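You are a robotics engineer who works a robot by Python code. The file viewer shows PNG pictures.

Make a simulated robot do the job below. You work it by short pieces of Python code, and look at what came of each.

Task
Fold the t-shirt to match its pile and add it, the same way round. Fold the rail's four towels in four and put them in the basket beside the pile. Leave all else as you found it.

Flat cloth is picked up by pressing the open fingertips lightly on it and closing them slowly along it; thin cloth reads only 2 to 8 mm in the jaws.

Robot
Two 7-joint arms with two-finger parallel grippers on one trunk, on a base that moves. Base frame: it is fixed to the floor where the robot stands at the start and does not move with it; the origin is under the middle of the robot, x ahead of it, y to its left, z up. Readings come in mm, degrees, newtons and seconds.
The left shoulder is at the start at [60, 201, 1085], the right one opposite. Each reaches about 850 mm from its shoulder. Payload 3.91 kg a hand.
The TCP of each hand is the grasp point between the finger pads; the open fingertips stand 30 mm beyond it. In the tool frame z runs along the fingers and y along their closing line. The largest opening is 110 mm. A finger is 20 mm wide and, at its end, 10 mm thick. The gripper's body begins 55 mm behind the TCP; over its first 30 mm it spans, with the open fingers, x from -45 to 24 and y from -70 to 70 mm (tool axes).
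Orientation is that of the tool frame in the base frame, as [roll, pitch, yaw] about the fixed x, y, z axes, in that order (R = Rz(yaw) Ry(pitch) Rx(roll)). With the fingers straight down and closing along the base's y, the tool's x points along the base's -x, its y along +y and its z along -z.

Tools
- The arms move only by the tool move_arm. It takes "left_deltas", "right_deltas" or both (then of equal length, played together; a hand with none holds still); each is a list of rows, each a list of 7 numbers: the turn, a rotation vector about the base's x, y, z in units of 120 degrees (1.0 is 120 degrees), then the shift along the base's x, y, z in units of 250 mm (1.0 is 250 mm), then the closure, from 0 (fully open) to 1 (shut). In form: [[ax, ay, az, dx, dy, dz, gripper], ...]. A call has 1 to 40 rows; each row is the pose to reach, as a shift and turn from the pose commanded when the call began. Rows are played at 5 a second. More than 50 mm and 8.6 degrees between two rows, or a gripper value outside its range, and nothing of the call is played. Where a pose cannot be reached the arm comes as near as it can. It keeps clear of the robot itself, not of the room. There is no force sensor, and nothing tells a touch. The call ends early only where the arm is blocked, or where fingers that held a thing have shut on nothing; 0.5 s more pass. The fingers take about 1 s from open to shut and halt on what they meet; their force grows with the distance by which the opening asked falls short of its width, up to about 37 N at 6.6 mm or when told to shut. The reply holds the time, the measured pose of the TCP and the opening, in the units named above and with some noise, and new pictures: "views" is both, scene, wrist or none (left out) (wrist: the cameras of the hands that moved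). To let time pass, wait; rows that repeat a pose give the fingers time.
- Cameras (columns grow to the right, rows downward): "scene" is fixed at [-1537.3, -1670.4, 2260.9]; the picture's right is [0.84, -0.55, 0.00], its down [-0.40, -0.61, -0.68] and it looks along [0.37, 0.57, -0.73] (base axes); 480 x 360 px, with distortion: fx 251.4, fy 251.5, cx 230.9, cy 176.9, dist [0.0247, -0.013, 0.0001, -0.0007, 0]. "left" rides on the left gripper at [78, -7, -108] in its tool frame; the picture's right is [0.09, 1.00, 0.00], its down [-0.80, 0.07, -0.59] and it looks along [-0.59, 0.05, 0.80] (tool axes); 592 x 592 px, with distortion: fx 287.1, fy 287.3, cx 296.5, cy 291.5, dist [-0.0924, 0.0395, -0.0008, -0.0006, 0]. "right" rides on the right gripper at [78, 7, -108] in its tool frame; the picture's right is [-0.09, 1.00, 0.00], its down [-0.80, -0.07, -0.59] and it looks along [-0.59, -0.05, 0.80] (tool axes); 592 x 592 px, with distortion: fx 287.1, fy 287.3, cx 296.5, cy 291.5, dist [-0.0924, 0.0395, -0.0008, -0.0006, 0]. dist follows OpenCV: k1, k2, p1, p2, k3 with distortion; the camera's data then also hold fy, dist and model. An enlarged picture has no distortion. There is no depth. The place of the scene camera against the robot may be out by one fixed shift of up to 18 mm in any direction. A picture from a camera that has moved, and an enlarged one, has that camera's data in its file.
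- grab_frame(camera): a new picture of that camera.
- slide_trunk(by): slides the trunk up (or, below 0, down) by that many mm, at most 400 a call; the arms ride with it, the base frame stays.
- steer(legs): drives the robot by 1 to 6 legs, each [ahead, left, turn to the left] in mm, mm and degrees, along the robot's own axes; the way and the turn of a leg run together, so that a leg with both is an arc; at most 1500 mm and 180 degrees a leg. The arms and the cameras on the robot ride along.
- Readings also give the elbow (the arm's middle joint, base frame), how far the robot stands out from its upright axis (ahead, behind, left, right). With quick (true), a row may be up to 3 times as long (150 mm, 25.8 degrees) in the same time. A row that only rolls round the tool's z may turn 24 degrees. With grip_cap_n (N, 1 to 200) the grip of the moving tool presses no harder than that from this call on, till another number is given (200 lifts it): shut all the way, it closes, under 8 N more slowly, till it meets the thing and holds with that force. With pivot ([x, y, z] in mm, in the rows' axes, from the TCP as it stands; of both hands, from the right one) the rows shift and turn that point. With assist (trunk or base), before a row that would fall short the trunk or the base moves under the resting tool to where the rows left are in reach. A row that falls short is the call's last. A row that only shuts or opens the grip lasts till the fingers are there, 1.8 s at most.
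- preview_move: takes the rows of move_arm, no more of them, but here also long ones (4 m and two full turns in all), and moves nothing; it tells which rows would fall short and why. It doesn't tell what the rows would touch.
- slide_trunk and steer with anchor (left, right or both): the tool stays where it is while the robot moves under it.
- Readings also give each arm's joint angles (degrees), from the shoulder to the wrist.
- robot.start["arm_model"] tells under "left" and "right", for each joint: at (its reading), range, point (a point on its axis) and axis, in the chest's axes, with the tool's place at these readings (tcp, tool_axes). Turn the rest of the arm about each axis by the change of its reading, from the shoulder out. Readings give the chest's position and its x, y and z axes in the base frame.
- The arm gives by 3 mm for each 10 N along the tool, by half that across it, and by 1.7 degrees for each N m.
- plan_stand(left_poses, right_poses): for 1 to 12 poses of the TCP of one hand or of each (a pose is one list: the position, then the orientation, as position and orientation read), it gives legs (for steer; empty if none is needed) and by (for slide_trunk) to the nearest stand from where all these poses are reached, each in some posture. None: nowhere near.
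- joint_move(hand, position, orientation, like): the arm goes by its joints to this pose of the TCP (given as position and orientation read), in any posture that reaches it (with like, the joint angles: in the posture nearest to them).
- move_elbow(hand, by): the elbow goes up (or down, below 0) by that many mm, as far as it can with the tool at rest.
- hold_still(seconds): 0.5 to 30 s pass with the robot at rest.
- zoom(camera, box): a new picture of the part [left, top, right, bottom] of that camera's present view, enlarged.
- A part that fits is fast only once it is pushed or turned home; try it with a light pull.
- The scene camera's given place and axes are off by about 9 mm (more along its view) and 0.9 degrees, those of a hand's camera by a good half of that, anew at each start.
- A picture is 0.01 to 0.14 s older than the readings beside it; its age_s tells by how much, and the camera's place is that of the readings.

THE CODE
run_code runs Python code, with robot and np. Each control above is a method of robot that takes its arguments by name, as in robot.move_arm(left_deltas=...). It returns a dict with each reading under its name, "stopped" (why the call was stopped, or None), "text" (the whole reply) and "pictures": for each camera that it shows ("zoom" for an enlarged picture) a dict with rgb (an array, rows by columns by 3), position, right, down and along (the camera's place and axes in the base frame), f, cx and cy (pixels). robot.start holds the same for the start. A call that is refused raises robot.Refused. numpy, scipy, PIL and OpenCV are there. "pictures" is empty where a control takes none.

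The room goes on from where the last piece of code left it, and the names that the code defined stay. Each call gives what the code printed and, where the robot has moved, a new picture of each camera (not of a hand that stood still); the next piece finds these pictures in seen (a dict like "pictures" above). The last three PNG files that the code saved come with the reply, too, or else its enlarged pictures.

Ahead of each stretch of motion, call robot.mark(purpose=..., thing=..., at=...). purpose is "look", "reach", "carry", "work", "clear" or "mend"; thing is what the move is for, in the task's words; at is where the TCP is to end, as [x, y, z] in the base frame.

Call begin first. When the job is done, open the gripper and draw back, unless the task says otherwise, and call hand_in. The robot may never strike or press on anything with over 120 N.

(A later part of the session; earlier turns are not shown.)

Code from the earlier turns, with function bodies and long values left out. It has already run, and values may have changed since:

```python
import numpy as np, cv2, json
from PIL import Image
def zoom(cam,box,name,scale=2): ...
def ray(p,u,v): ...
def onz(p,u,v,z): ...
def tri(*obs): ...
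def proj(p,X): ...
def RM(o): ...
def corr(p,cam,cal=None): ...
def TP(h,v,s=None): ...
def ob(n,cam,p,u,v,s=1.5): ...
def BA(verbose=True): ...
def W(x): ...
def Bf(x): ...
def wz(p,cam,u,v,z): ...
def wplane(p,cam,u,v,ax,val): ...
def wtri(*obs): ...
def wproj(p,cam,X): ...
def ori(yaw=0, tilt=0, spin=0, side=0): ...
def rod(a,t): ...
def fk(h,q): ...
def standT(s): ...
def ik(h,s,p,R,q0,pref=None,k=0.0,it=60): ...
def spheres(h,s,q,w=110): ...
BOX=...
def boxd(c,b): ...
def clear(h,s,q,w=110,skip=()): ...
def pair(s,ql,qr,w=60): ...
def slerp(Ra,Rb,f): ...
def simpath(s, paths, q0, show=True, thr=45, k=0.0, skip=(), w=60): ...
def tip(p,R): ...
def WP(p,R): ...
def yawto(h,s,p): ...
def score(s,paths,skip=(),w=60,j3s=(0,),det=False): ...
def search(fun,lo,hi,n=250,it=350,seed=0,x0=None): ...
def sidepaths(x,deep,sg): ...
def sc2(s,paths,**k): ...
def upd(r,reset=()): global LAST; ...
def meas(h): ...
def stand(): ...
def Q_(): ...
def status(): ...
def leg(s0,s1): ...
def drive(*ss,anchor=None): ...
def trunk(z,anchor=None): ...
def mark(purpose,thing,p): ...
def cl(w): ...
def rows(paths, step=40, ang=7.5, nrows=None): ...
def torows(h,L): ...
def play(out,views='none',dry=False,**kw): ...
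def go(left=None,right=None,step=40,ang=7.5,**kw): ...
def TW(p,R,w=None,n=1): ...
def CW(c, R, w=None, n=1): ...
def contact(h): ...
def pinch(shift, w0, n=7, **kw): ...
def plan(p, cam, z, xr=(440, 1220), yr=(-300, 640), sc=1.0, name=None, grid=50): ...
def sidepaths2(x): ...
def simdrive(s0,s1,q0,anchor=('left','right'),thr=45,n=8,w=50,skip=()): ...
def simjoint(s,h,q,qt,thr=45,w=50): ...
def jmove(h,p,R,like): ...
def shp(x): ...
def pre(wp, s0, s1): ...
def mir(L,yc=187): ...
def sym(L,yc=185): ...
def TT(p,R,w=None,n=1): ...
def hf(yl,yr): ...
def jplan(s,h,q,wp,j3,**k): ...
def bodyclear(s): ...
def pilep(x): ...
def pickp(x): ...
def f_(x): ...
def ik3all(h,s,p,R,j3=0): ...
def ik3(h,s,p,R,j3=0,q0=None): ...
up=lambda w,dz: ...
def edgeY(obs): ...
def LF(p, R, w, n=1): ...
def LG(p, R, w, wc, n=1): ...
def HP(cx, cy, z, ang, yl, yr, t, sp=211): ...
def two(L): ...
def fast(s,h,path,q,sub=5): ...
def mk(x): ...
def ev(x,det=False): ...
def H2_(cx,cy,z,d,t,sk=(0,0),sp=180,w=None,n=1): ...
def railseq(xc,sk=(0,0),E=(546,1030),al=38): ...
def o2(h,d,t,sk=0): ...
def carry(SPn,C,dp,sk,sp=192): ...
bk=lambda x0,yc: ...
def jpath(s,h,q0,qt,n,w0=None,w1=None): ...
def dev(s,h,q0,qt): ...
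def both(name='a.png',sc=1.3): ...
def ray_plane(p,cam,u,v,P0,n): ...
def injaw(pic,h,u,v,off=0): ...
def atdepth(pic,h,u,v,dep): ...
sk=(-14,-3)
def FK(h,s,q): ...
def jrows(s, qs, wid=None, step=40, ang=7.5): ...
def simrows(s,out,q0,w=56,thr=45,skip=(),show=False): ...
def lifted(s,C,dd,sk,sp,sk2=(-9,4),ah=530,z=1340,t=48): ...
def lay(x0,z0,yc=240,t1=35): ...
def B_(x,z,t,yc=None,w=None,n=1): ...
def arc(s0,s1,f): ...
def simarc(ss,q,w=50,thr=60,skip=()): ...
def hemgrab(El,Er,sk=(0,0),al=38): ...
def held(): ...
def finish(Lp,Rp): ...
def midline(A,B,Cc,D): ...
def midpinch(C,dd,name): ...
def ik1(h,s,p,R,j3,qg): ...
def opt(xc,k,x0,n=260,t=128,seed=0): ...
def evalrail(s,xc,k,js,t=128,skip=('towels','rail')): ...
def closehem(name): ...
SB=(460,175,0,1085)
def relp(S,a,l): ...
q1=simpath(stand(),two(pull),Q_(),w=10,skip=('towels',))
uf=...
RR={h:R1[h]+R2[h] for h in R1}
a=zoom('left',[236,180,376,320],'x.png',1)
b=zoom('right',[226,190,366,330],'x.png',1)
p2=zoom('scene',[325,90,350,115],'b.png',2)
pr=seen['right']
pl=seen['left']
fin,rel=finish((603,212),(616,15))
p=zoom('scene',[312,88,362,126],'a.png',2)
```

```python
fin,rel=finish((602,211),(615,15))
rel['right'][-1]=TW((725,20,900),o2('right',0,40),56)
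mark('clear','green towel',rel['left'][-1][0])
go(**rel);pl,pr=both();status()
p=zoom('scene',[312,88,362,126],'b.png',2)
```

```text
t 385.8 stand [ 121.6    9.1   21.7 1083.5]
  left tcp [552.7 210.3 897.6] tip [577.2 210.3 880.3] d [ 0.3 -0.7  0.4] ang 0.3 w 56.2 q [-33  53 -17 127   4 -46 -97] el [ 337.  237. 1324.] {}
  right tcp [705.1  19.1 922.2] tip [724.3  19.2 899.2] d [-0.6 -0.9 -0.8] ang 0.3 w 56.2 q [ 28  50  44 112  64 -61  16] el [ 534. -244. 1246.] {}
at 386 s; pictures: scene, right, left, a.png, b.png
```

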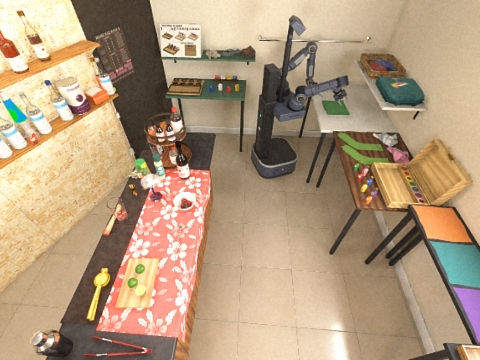

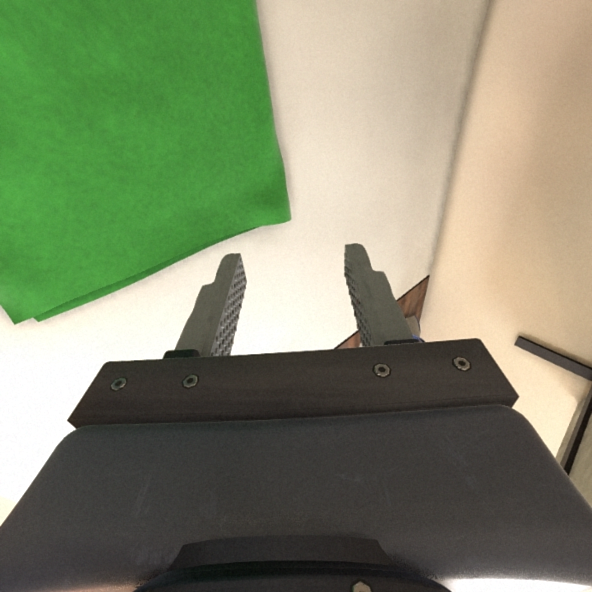

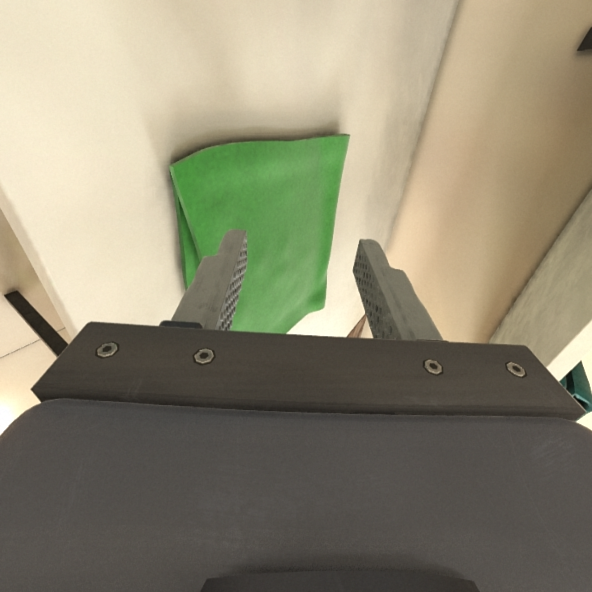

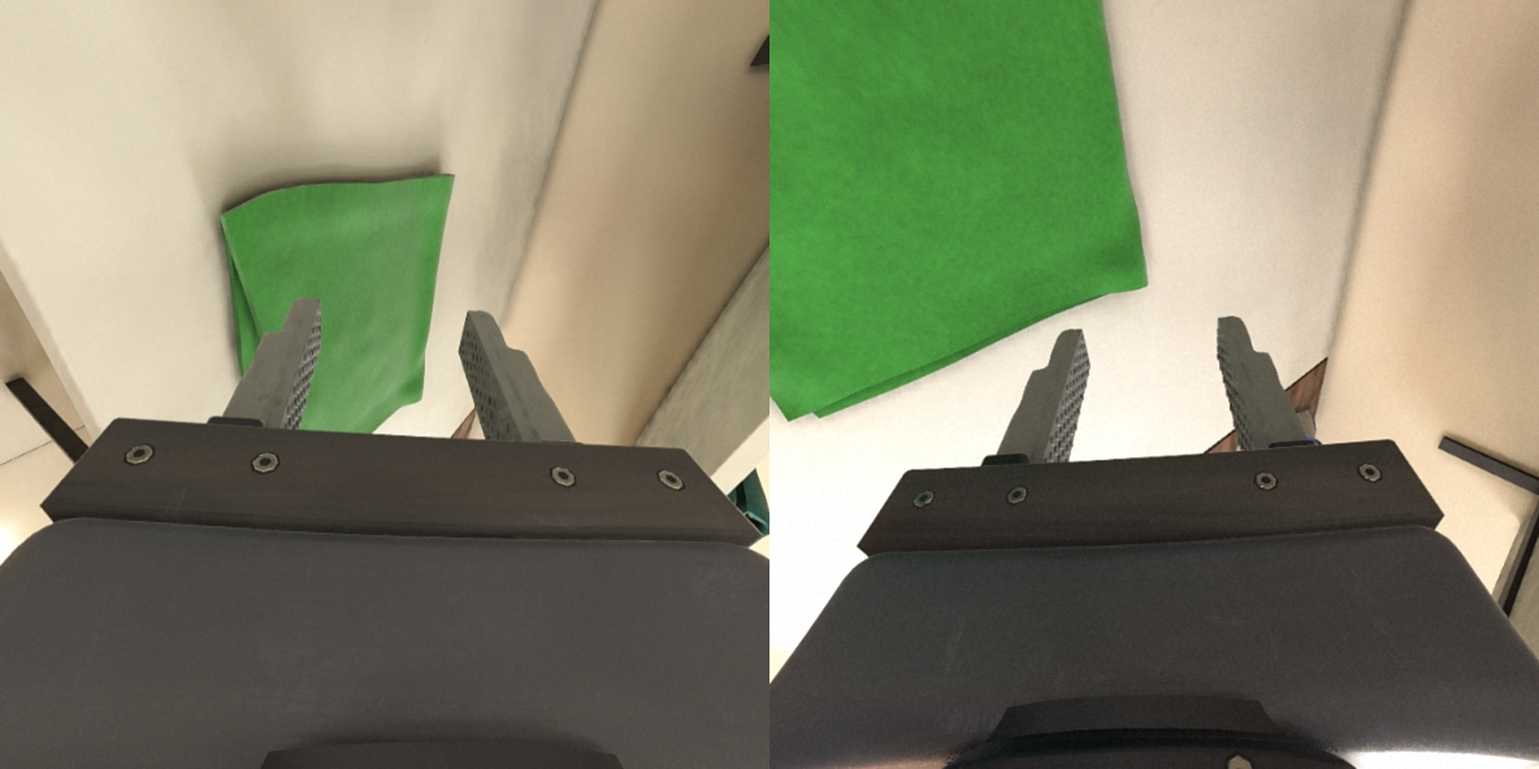

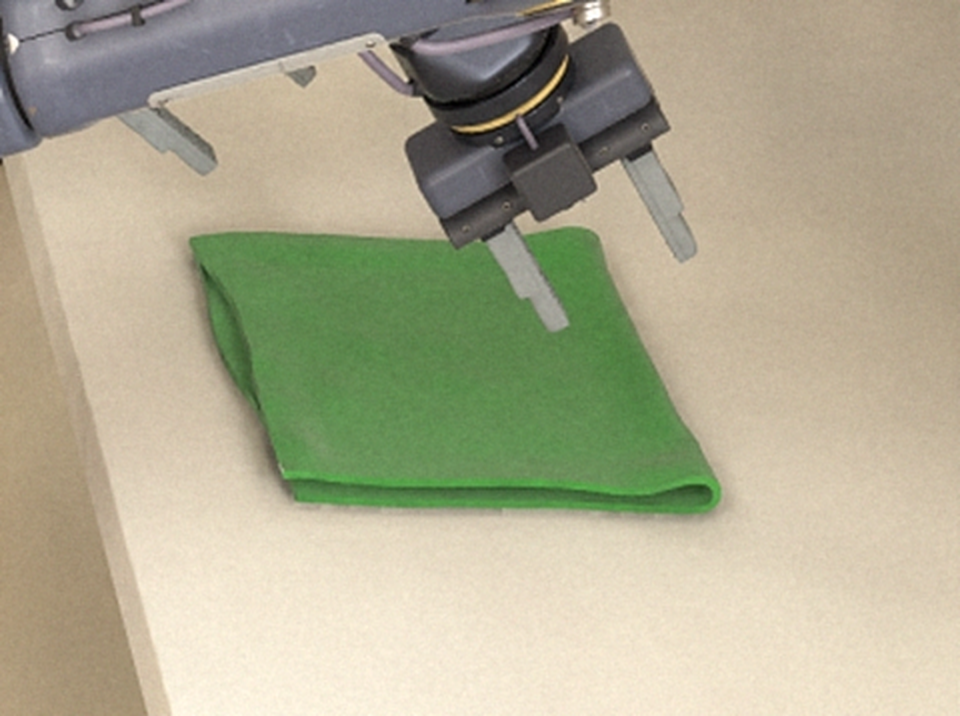

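```python
C,dd=midline(wz(pr,'right',26,322,786),wz(pl,'left',170,166,788),wz(pr,'right',290,220,793),wz(pl,'left',349,135,795))
print('upper hem mid',wz(p,'scene',247,350,790))
sp=168;C=C+[1,0,0]
a,b=H2_(C[0],C[1],860,dd,0,sk,sp,w=56);s=stand()
qr,qq=jplan(s,'right',Q_(),b,0);print(dev(s,'right',Q_()['right'],qr));ql,q2=jplan(s,'left',qq,a,-15)
```

```text
corners [582.  -6. 786.] [568. 239. 788.] [804.  -9. 793.] [792. 245. 795.] len 223 C [688.7 116.8 790.6] dd 90.4
upper hem mid [580.3 121.5 790. ]
joint right [ -6  65   0  54 -24  62  39] {'shelf': (36, 'wrist')} (84, 'fing', 'cam') min tip z 853
(np.float64(99.32337211819399), np.float64(8.4640628915555))
joint left [-43  59 -15  90 -13  30  24] {} (35, 'body', 'cam') min tip z 845
at 386 s; pictures: none, as the robot has not moved
```

```python
mark('reach','green towel',b[0]);jmove('right',b[0],b[1],qr)
mark('reach','green towel',a[0]);jmove('left',a[0],a[1],ql)
status();pl,pr=both()
```

```text
t 392.7 stand [ 121.6    9.1   21.7 1083.8]
  left tcp [598.4 115.6 889.8] tip [605.7 115.7 860.7] d [0. 0. 0.] ang 0.0 w 56.2 q [-44  59 -15  91 -14  30  25] el [ 342.  178. 1317.] {}
  right tcp [771.8 117.4 889.8] tip [773.3 117.5 859.8] d [0.2 0.  0.5] ang 0.1 w 56.2 q [ -7  65  -1  55 -23  62  39] el [ 538.  -57. 1232.] {'shelf': (38, 'wrist')}
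at 393 s; pictures: scene, right, left, a.png
```

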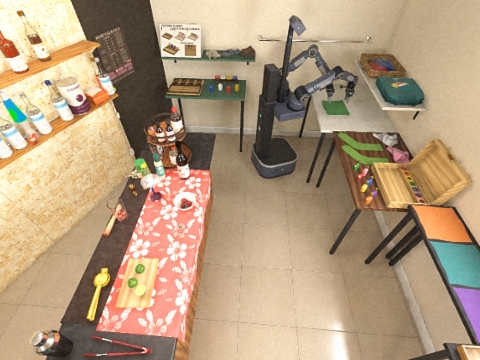

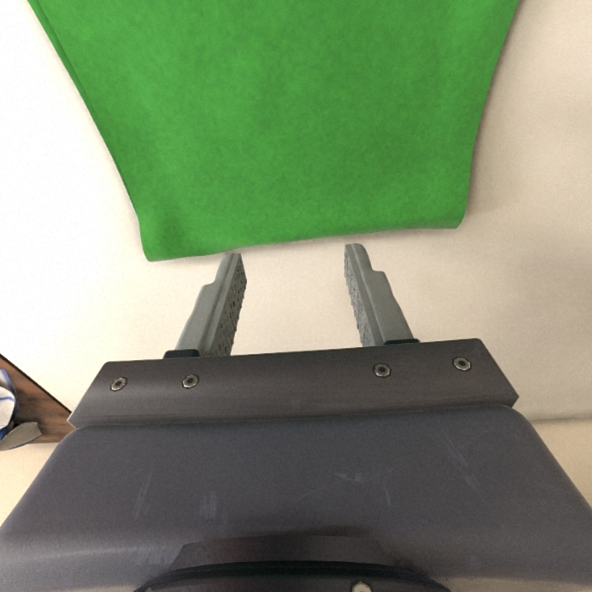

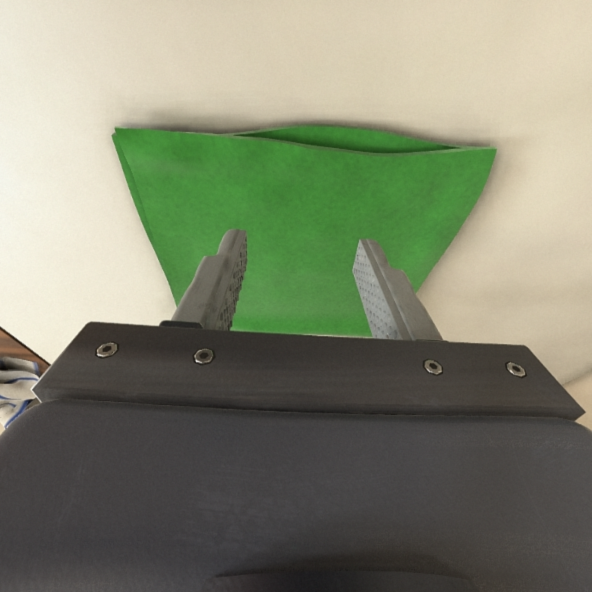

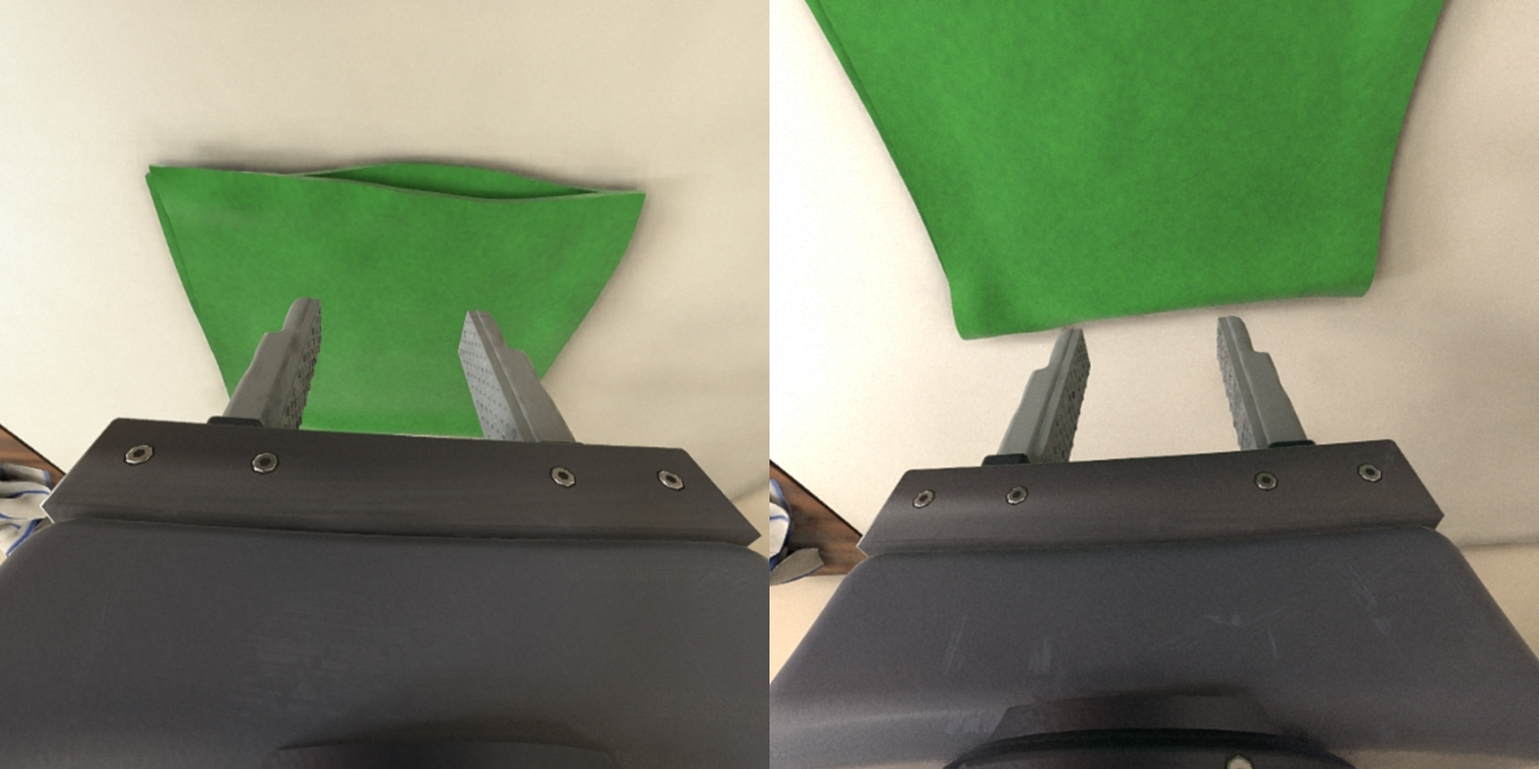

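```python
C,dd=midline(wz(pl,'left',113,131,787),wz(pl,'left',496,149,790),wz(pr,'right',148,261,793),wz(pr,'right',457,228,793))
midpinch(C,dd,'green towel')
p=zoom('scene',[312,88,362,126],'b.png',2)
```

```text
corners [582.  -6. 787.] [568. 236. 790.] [805.  -9. 793.] [795. 245. 793.] len 225 C [689.7 116.8 790.8] dd 90.7
lag [2.9 3.1]
t 397.0 stand [ 121.6    9.1   21.7 1083.9]
  left tcp [600.2 115.4 817. ] tip [607.4 115.2 787.9] d [ 1.7 -0.3  2.9] ang 0.5 w 11.1 q [-41  68 -15  89 -14  22  25] el [ 376.  167. 1272.] {}
  right tcp [772.8 117.8 816.4] tip [774.5 117.9 786.4] d [ 0.7 -0.1  2.9] ang 0.3 w 8.9 q [ -5  72  -2  54 -24  55  39] el [ 553.  -45. 1190.] {}
at 397 s; pictures: scene, right, left, b.png
```

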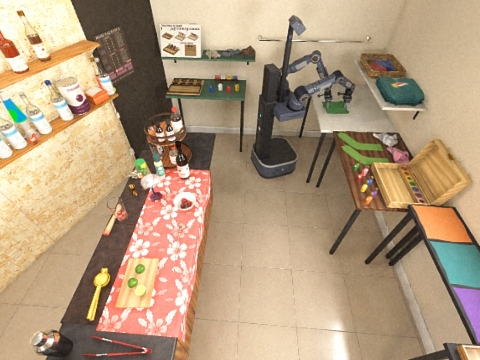

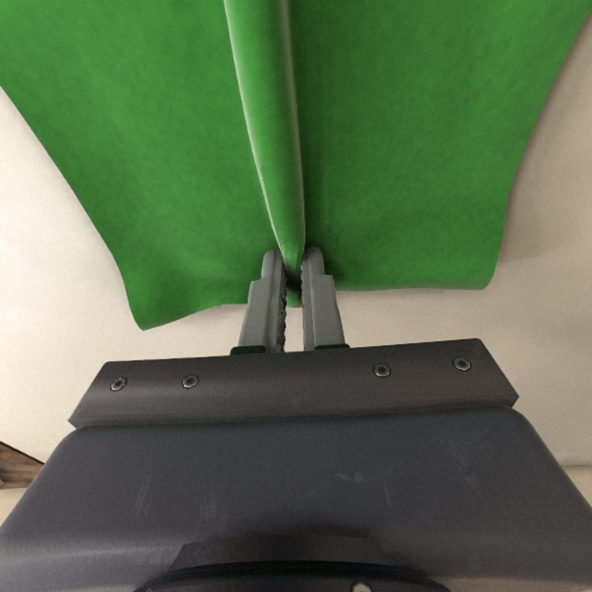

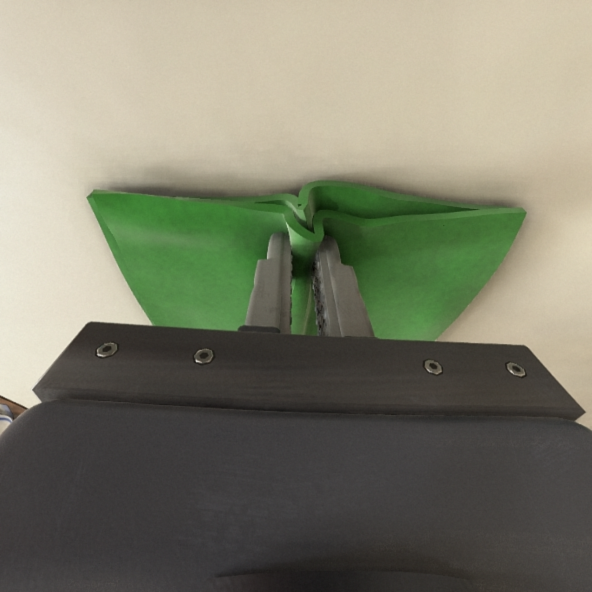

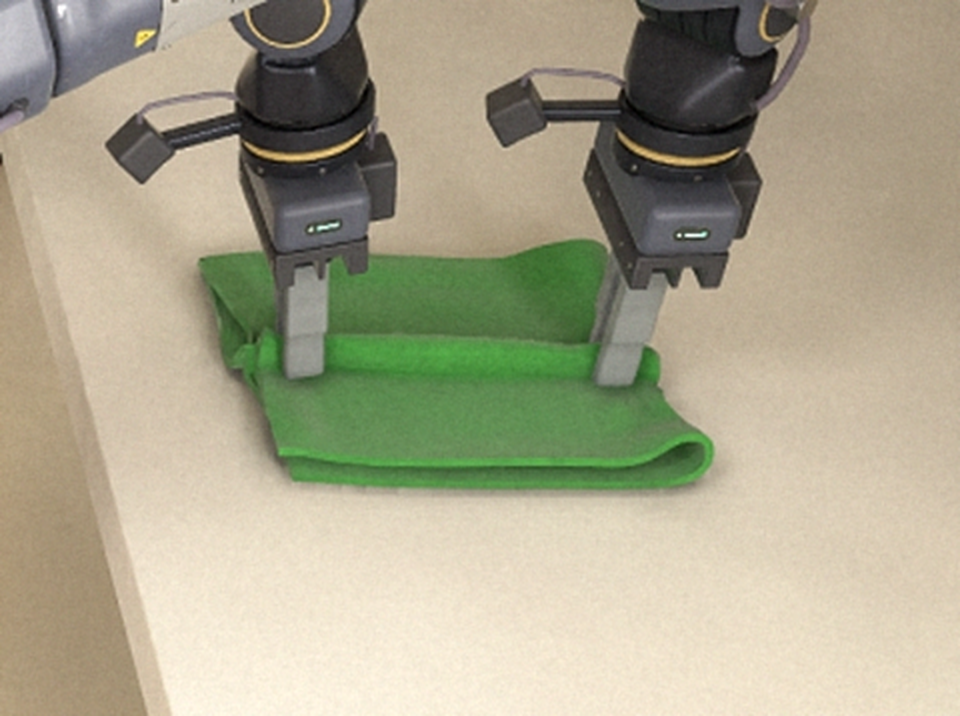

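```python
s=stand();L=lifted(s,C-[18,0,0],dd,sk,sp,z=1345);L=[H2_(C[0]-3,C[1],830,dd,0,sk,sp)]+L
BOX.pop('towels',None)
q1=simpath(s,two(L),Q_(),w=12);SB=(450,170,0,1085);simarc([s,SB],q1,w=12,thr=40)
mark('work','green towel',L[-1][0][0])
go(**two(L),step=35,ang=6.5);held()
mark('carry','green towel',(958,220,1366))
drive(SB);held();status()
p=zoom('scene',[345,35,415,95],'b.png',2)
```

```text
0 l [595 116 859] q [-43  63 -15  91 -14  26  25] el [ 357  172 1300]  {} 
0 r [769 118 860] q [ -6  68  -2  55 -23  59  39] el [ 544  -51 1216]  {} (33, 'body', 'cam')
1 l [575 116 959] q [-47  49 -15  94 -14  37  25] el [ 298  192 1357]  {} 
1 r [749 118 960] q [-10  57  -1  59 -22  67  40] el [ 514  -68 1277]  {} (35, 'body', 'cam')
2 l [ 550  234 1157] q [-42  21 -10  92 -29  58 -24] el [ 174  281 1408]  {} 
2 r [ 680  117 1158] q [-22  27  -5  77 -14  61  83] el [ 400 -149 1387]  {} (24, 'body', 'cam')
3 l [ 544  321 1365] q [-37   7  -8  76 -29  60 -67] el [  95  316 1408]  {} 
3 r [ 609  159 1365] q [-51  17 -10  70 -39  66 128] el [ 323 -170 1414]  {} (36, 'body', 'cam')
Traceback (most recent call last):
  File "code202", line 3, in <module>
    q1=simpath(s,two(L),Q_(),w=12);SB=(450,170,0,1085);simarc([s,SB],q1,w=12,thr=40)
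                                                       ~~~~~~^^^^^^^^^^^^^^^^^^^^^^^
  File "code143", line 10, in simarc
    s=arc(s0,s1,f);bw=min(bw,bodyclear(s))
                             ~~~~~~~~~^^^
  File "code68", line 14, in bodyclear
    out.append((round(pd(c,BOX[k],s[3]-250,s[3]-170)),'chest-'+k,'',0))
                           ~~~^^^
KeyError: 'towels'
at 397 s; pictures: none, as the robot has not moved
```

```python
BOX['towels']=BOX['rail']
SB=(450,170,0,1085);simarc([s,SB],q1,w=12,thr=40)
mark('work','green towel',L[-1][0][0])
go(**two(L),step=35,ang=6.5);held()
mark('carry','green towel',(958,220,1366))
drive(SB);held();status()
p=zoom('scene',[345,35,415,95],'b.png',2)
```

```text
leg [354.9, 96.8, -21.7] mid [ 278.  105.   11. 1084.] {'left': {}, 'right': {}} (54, 'chest-table', '', 0)
widths (8.9, 7.4)
widths (7.8, 7.4)
t 404.3 stand [ 446.7  169.9    0.3 1084.2]
  left tcp [ 960.3  304.4 1364.8] tip [ 982.3  299.6 1345. ] d [0. 0. 0.] ang 0.0 w 7.8 q [-36   7  -6  76 -29  60 -67] el [ 540.  466. 1408.] {}
  right tcp [ 959.6  131.2 1366.6] tip [ 981.9  133.2 1346.6] d [0. 0. 0.] ang 0.0 w 7.4 q [-51  17 -10  70 -40  66 129] el [ 572.  -70. 1414.] {}
at 404 s; pictures: scene, right, left, b.png
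```

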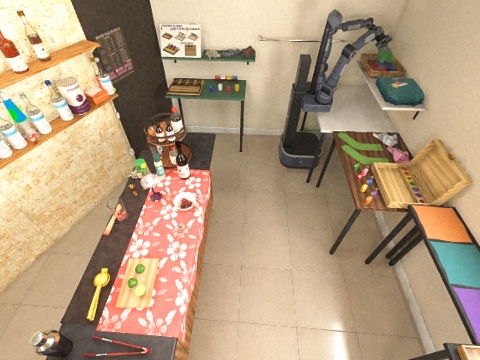

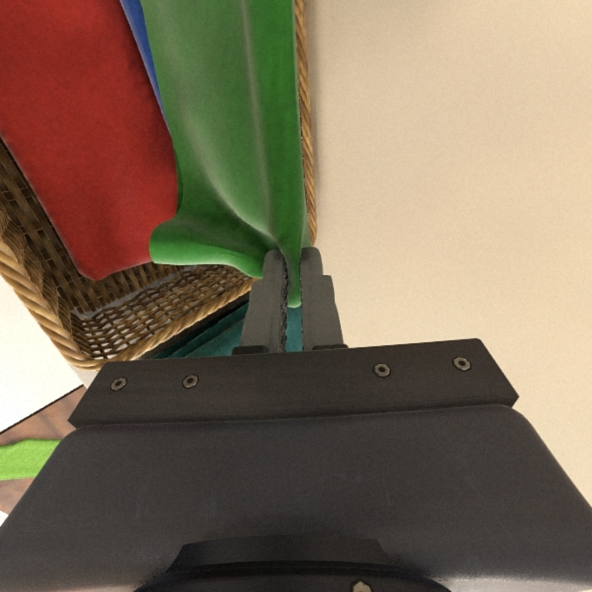

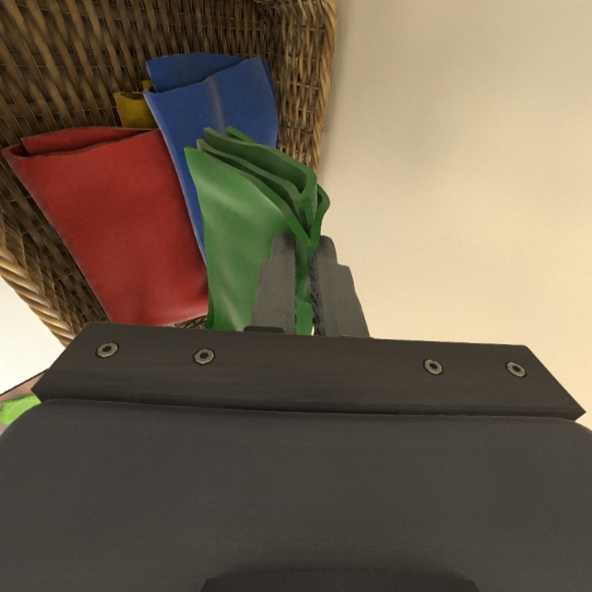

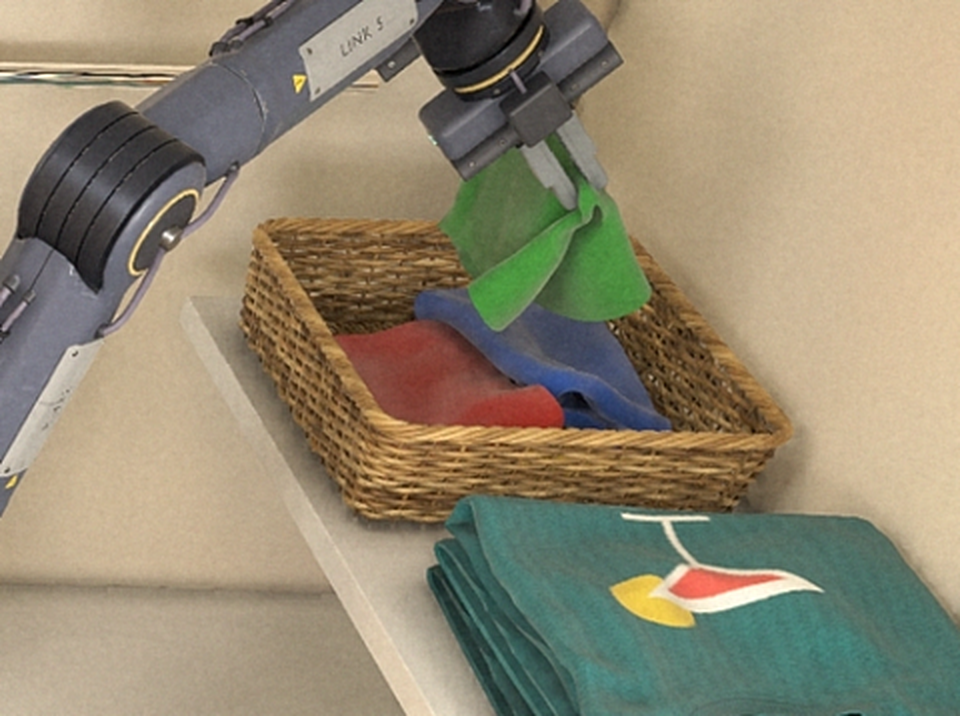

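```python
pl=seen['left'];T=wtri((pl,'left',146,93),(p,'scene',418,297));print(T)
YB=228
near=[B_(1025,1325,58),B_(1032,1293,60,n=2),B_(992,1286,51),B_(957,1266,39),B_(932,1232,26),B_(919,1190,13)]
q2=simpath(stand(),two(near),Q_(),w=10)
mark('carry','green towel',near[-1][0][0])
go(**two(near[:4]),step=22,ang=6,views='wrist');held()
p=zoom('scene',[355,40,415,90],'b.png',2)
```

```text
(array([ 992.1,  344. , 1180.9]), [0.1, 0.1])
0 l [1000  317 1341] q [-32   8  -9  83 -32  41 -67] el [ 541  465 1407]  {} 
0 r [1000  142 1341] q [-50  19 -13  77 -48  49 137] el [ 579  -59 1413]  {} (44, 'body', 'cam')
1 l [1006  317 1308] q [-31   8 -10  90 -36  32 -63] el [ 542  465 1407]  {} 
1 r [1006  142 1308] q [-50  19 -15  84 -54  42 144] el [ 578  -58 1414]  {} 
2 l [ 969  317 1305] q [-33   5  -8  89 -31  45 -65] el [ 527  474 1406]  {} 
2 r [ 969  142 1305] q [-50  17 -12  83 -45  53 138] el [ 569  -70 1414]  {} 
3 l [ 938  317 1289] q [-33   5  -8  86 -25  58 -68] el [ 528  473 1406]  {} 
3 r [ 938  142 1289] q [-49  17 -10  80 -35  64 132] el [ 571  -71 1414]  {} 
4 l [ 919  317 1259] q [-31   8  -8  84 -18  69 -70] el [ 543  465 1407]  {'bfront': (43, 'fing')} 
4 r [ 919  142 1259] q [-46  19  -9  77 -26  73 128] el [ 584  -63 1412]  {'bfront': (43, 'fing')} 
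5 l [ 912  317 1219] q [-28  13  -9  82 -12  77 -72] el [ 572  451 1406]  {'bfront': (13, 'fing')} 
5 r [ 912  142 1219] q [-41  24  -8  75 -17  79 125] el [ 610  -50 1406]  {'bfront': (13, 'fing')} 
widths (7.8, 7.4)
at 407 s; pictures: scene, right, left, b.png
```

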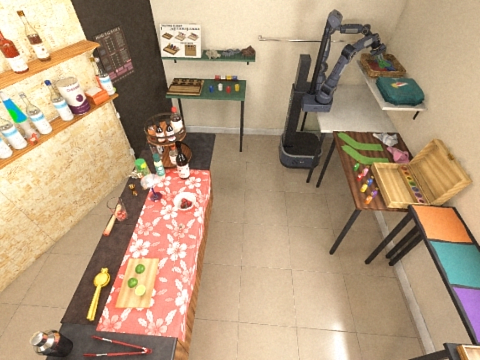

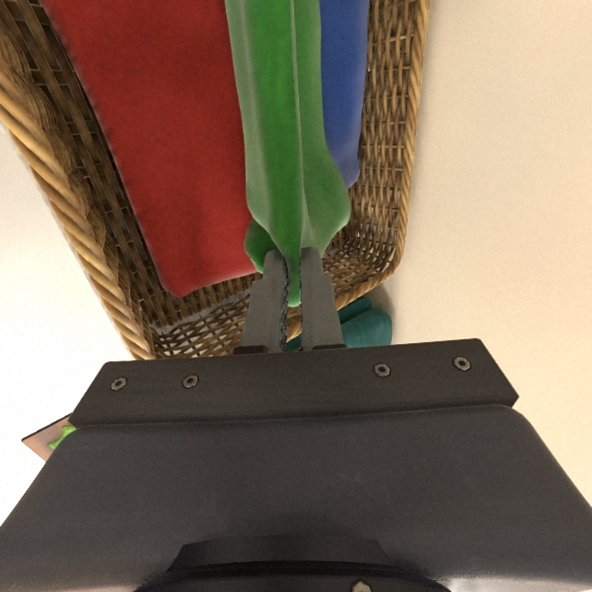

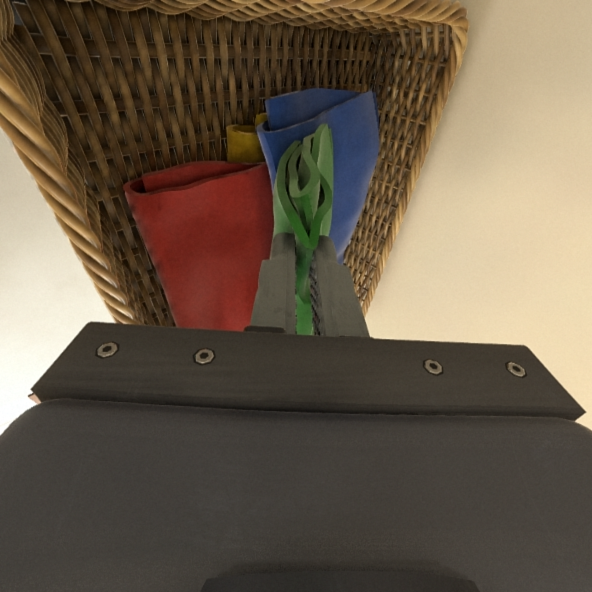

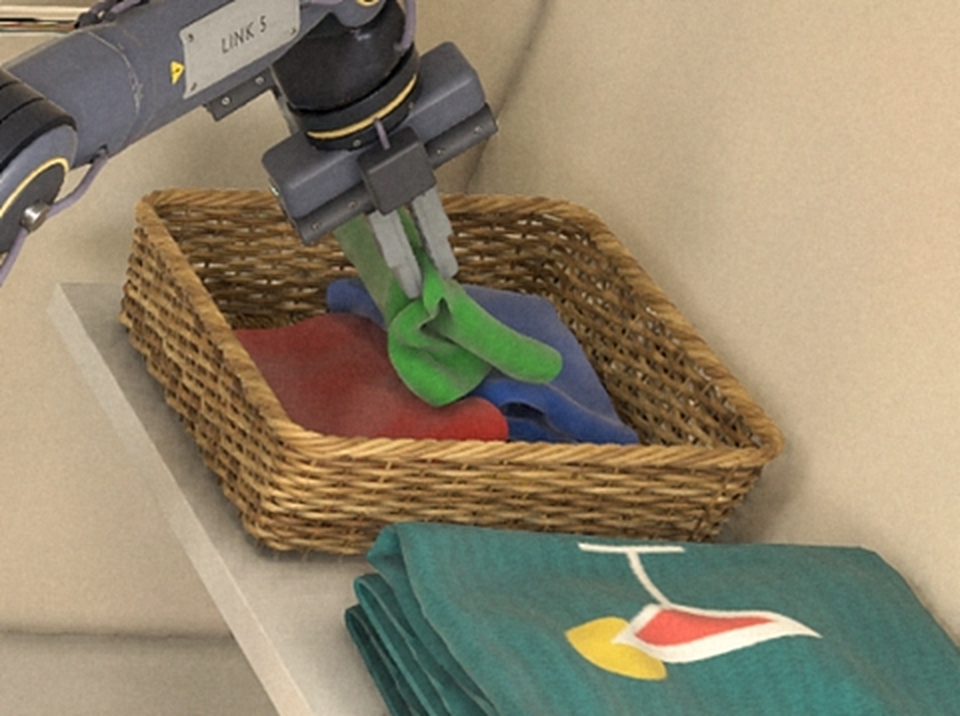

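```python
go(**two([B_(930,1234,27),B_(917,1205,18),B_(917,1191,14)]),step=20,ang=6,views='wrist');status()
p=zoom('scene',[355,40,415,90],'b.png',2)
```

```text
t 408.4 stand [ 446.7  170.     0.4 1084.3]
  left tcp [ 910.   315.8 1220.7] tip [ 917.2  311.  1192. ] d [ 0.2 -0.9  0.9] ang 0.4 w 7.4 q [-28  11  -8  84 -13  76 -71] el [ 566.  457. 1407.] {'bfront': (8, 'fing')}
  right tcp [ 909.8  143.  1221.7] tip [ 917.2  145.1 1192.7] d [0.  1.1 1.7] ang 0.6 w 7.0 q [-43  22  -8  77 -18  78 126] el [ 604.  -56. 1408.] {'bfront': (9, 'fing')}
at 408 s; pictures: scene, right, left, b.png
```

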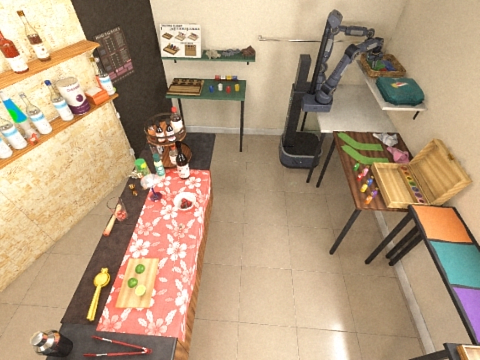

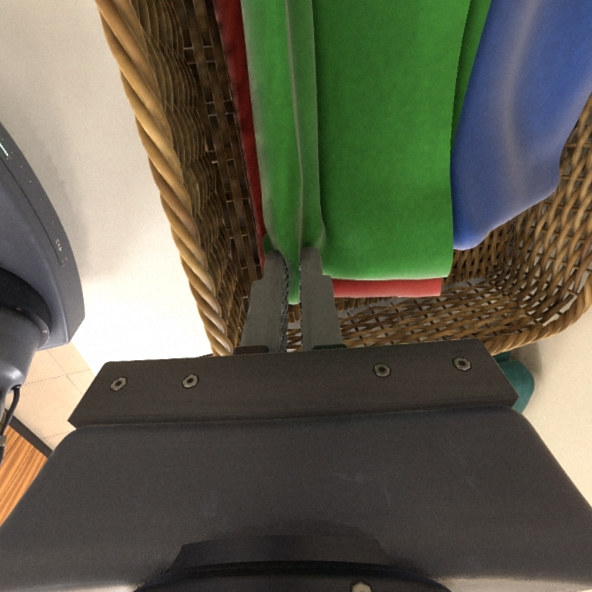

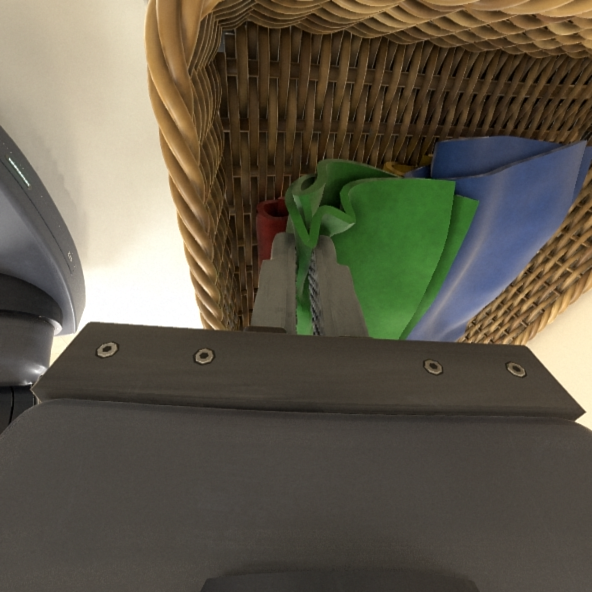

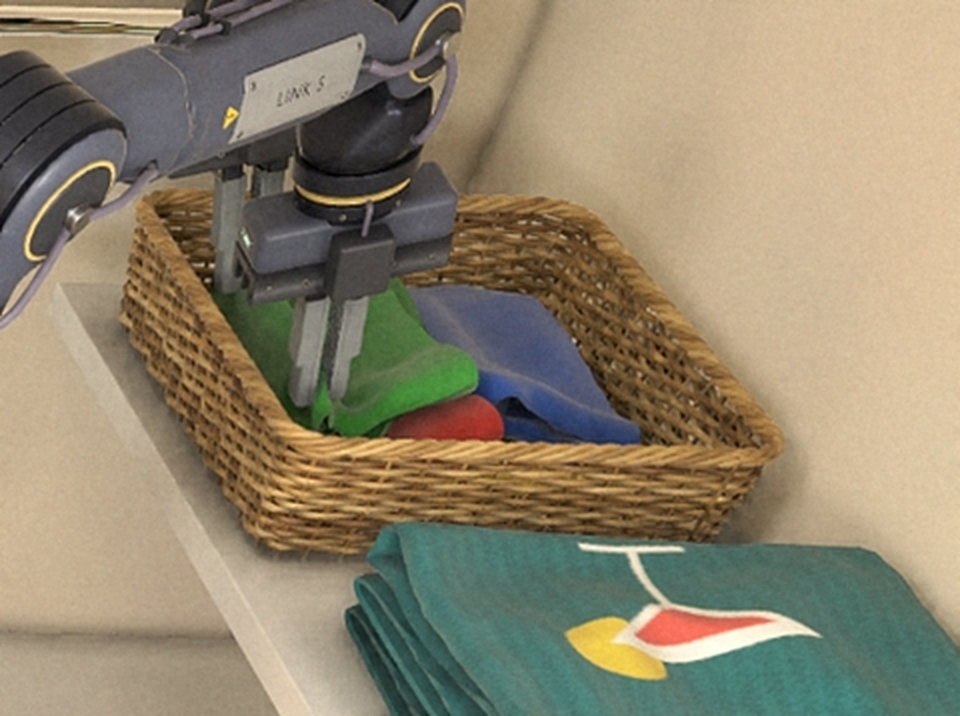

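```python
outn=[B_(922,1200,13,w=32,n=3),B_(921,1232,15,w=40,n=2),B_(940,1310,30,w=50)]
simpath(stand(),two(outn),Q_(),w=34)
mark('clear','green towel',outn[-1][0][0])
go(**two(outn));status();pl,pr=both('x.png')
ims=[plan(pp,c,1188,(840,1220),(20,460),1.5) for pp,c in ((pl,'left'),(pr,'right'))]
Image.fromarray(np.hstack(ims)).save('a.png')
p=zoom('scene',[355,40,415,90],'b.png',2)
```

```text
0 l [ 915  317 1229] q [-27  14  -8  79 -13  79 -72] el [ 575  450 1406]  {'bfront': (-1, 'fing')} 
0 r [ 915  142 1229] q [-42  25  -9  73 -17  81 124] el [ 612  -47 1406]  {'bfront': (0, 'fing')} (44, 'body', 'cam')
1 l [ 913  317 1261] q [-29  13  -8  75 -13  82 -72] el [ 570  451 1406]  {'bfront': (13, 'fing')} 
1 r [ 913  142 1261] q [-43  24  -8  68 -18  85 124] el [ 607  -47 1407]  {'bfront': (13, 'fing')} 
2 l [ 925  317 1336] q [-33  10  -6  70 -20  78 -71] el [ 550  458 1408]  {} 
2 r [ 925  142 1336] q [-48  21  -9  63 -27  82 125] el [ 588  -52 1412]  {} 
t 411.1 stand [ 446.7  170.     0.4 1084.2]
  left tcp [ 923.6  315.6 1335.7] tip [ 938.4  310.9 1310. ] d [-1.5 -1.1  0. ] ang 0.2 w 49.6 q [-33   8  -5  71 -21  78 -70] el [ 549.  462. 1408.] {}
  right tcp [ 923.9  141.2 1335.9] tip [ 938.8  143.2 1310. ] d [-1.2 -0.7 -0. ] ang 0.2 w 49.6 q [-49  20  -9  64 -28  82 126] el [ 587.  -55. 1413.] {}
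at 411 s; pictures: scene, right, left, x.png, a.png, b.png
```

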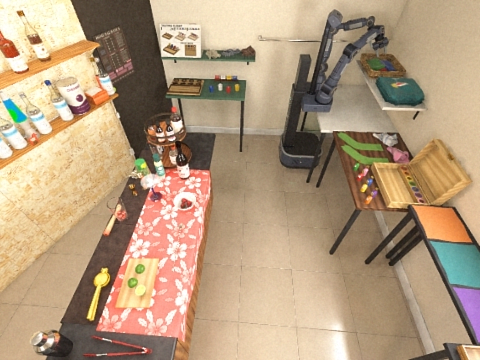

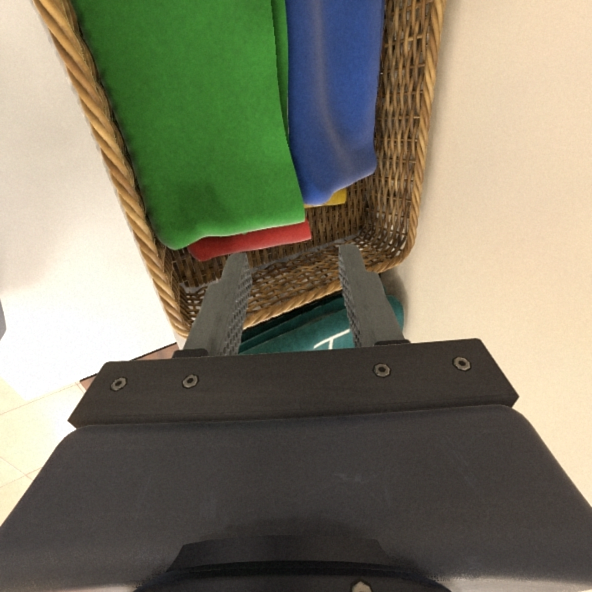

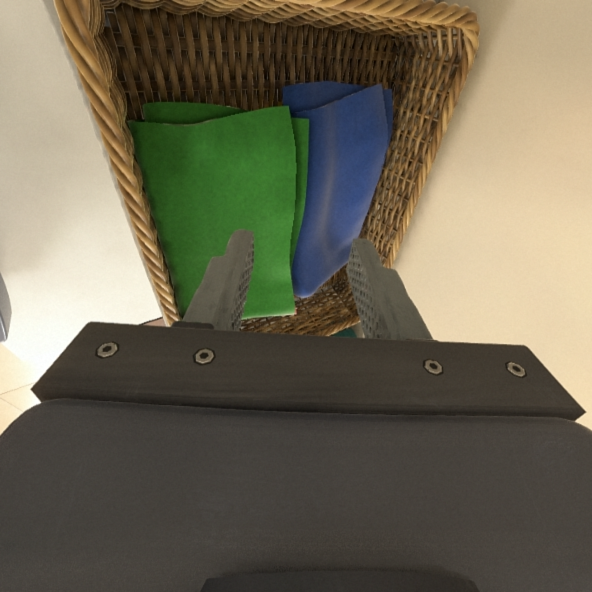

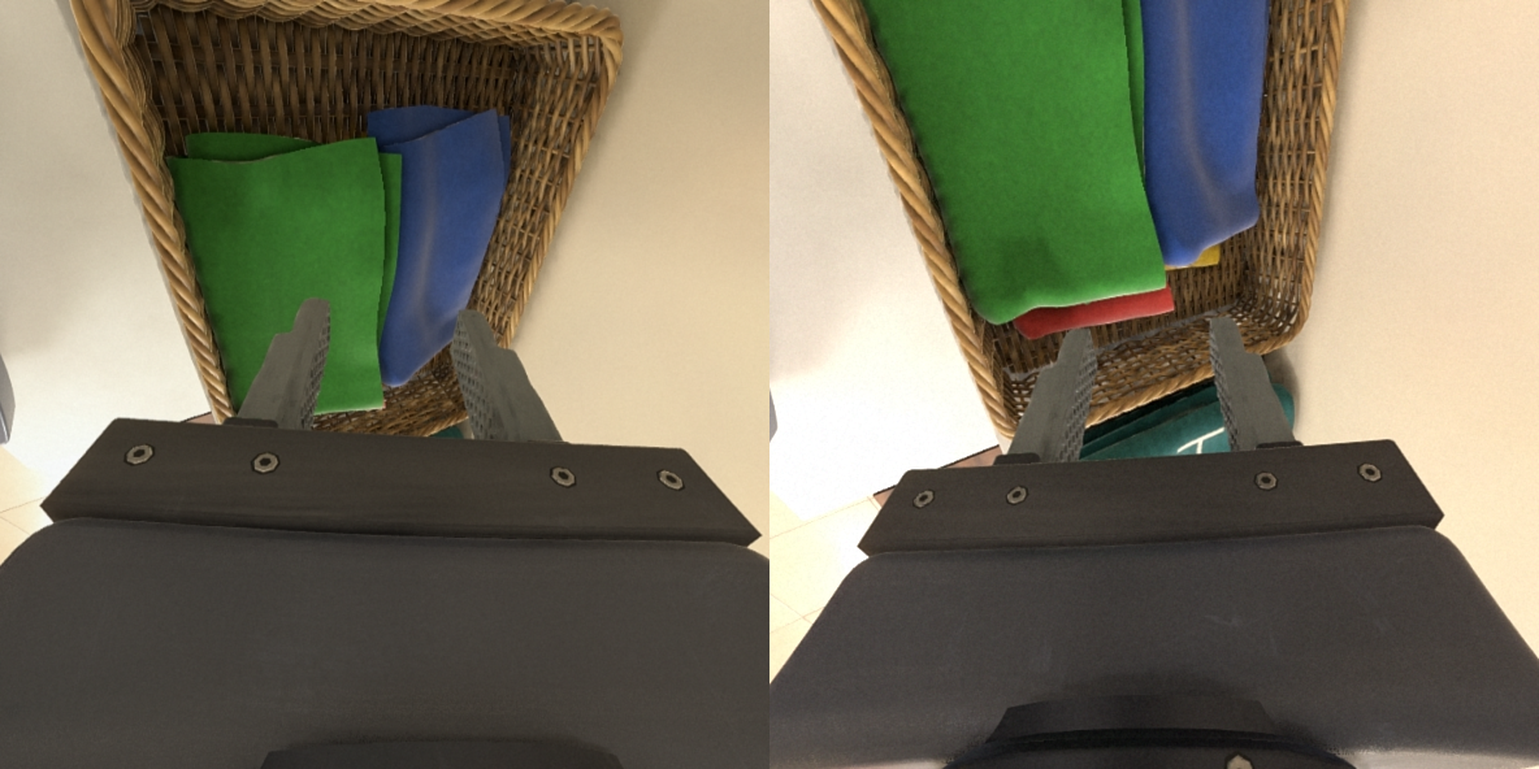

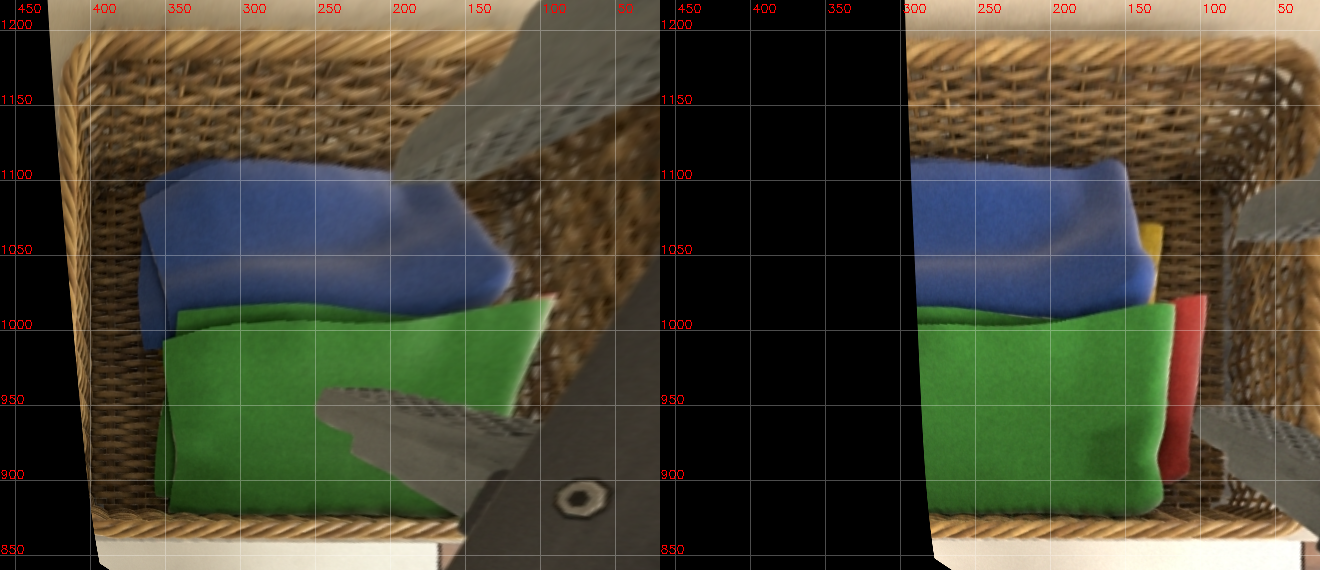

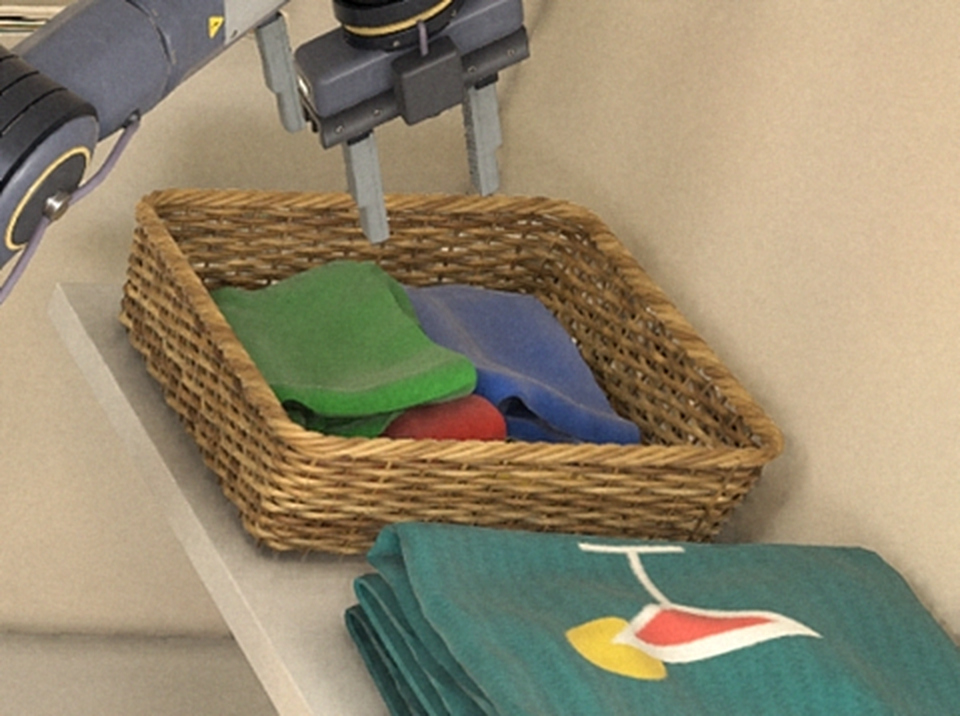

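```python
p3=zoom('scene',[367,62,387,76],'a.png',2)
b=zoom('right',[140,170,340,290],'b.png',1.6)
print(wtri((pr,'right',304,220),(pl,'left',295,314)),wtri((pr,'right',311,238),(p,'scene',500,430)))
```

```text
(array([1002.7,  128.9, 1215.6]), [1.1, 1.1]) (array([1018.3,   99.8, 1194.4]), [1.5, 1.5])
at 411 s; pictures: a.png, b.png
```

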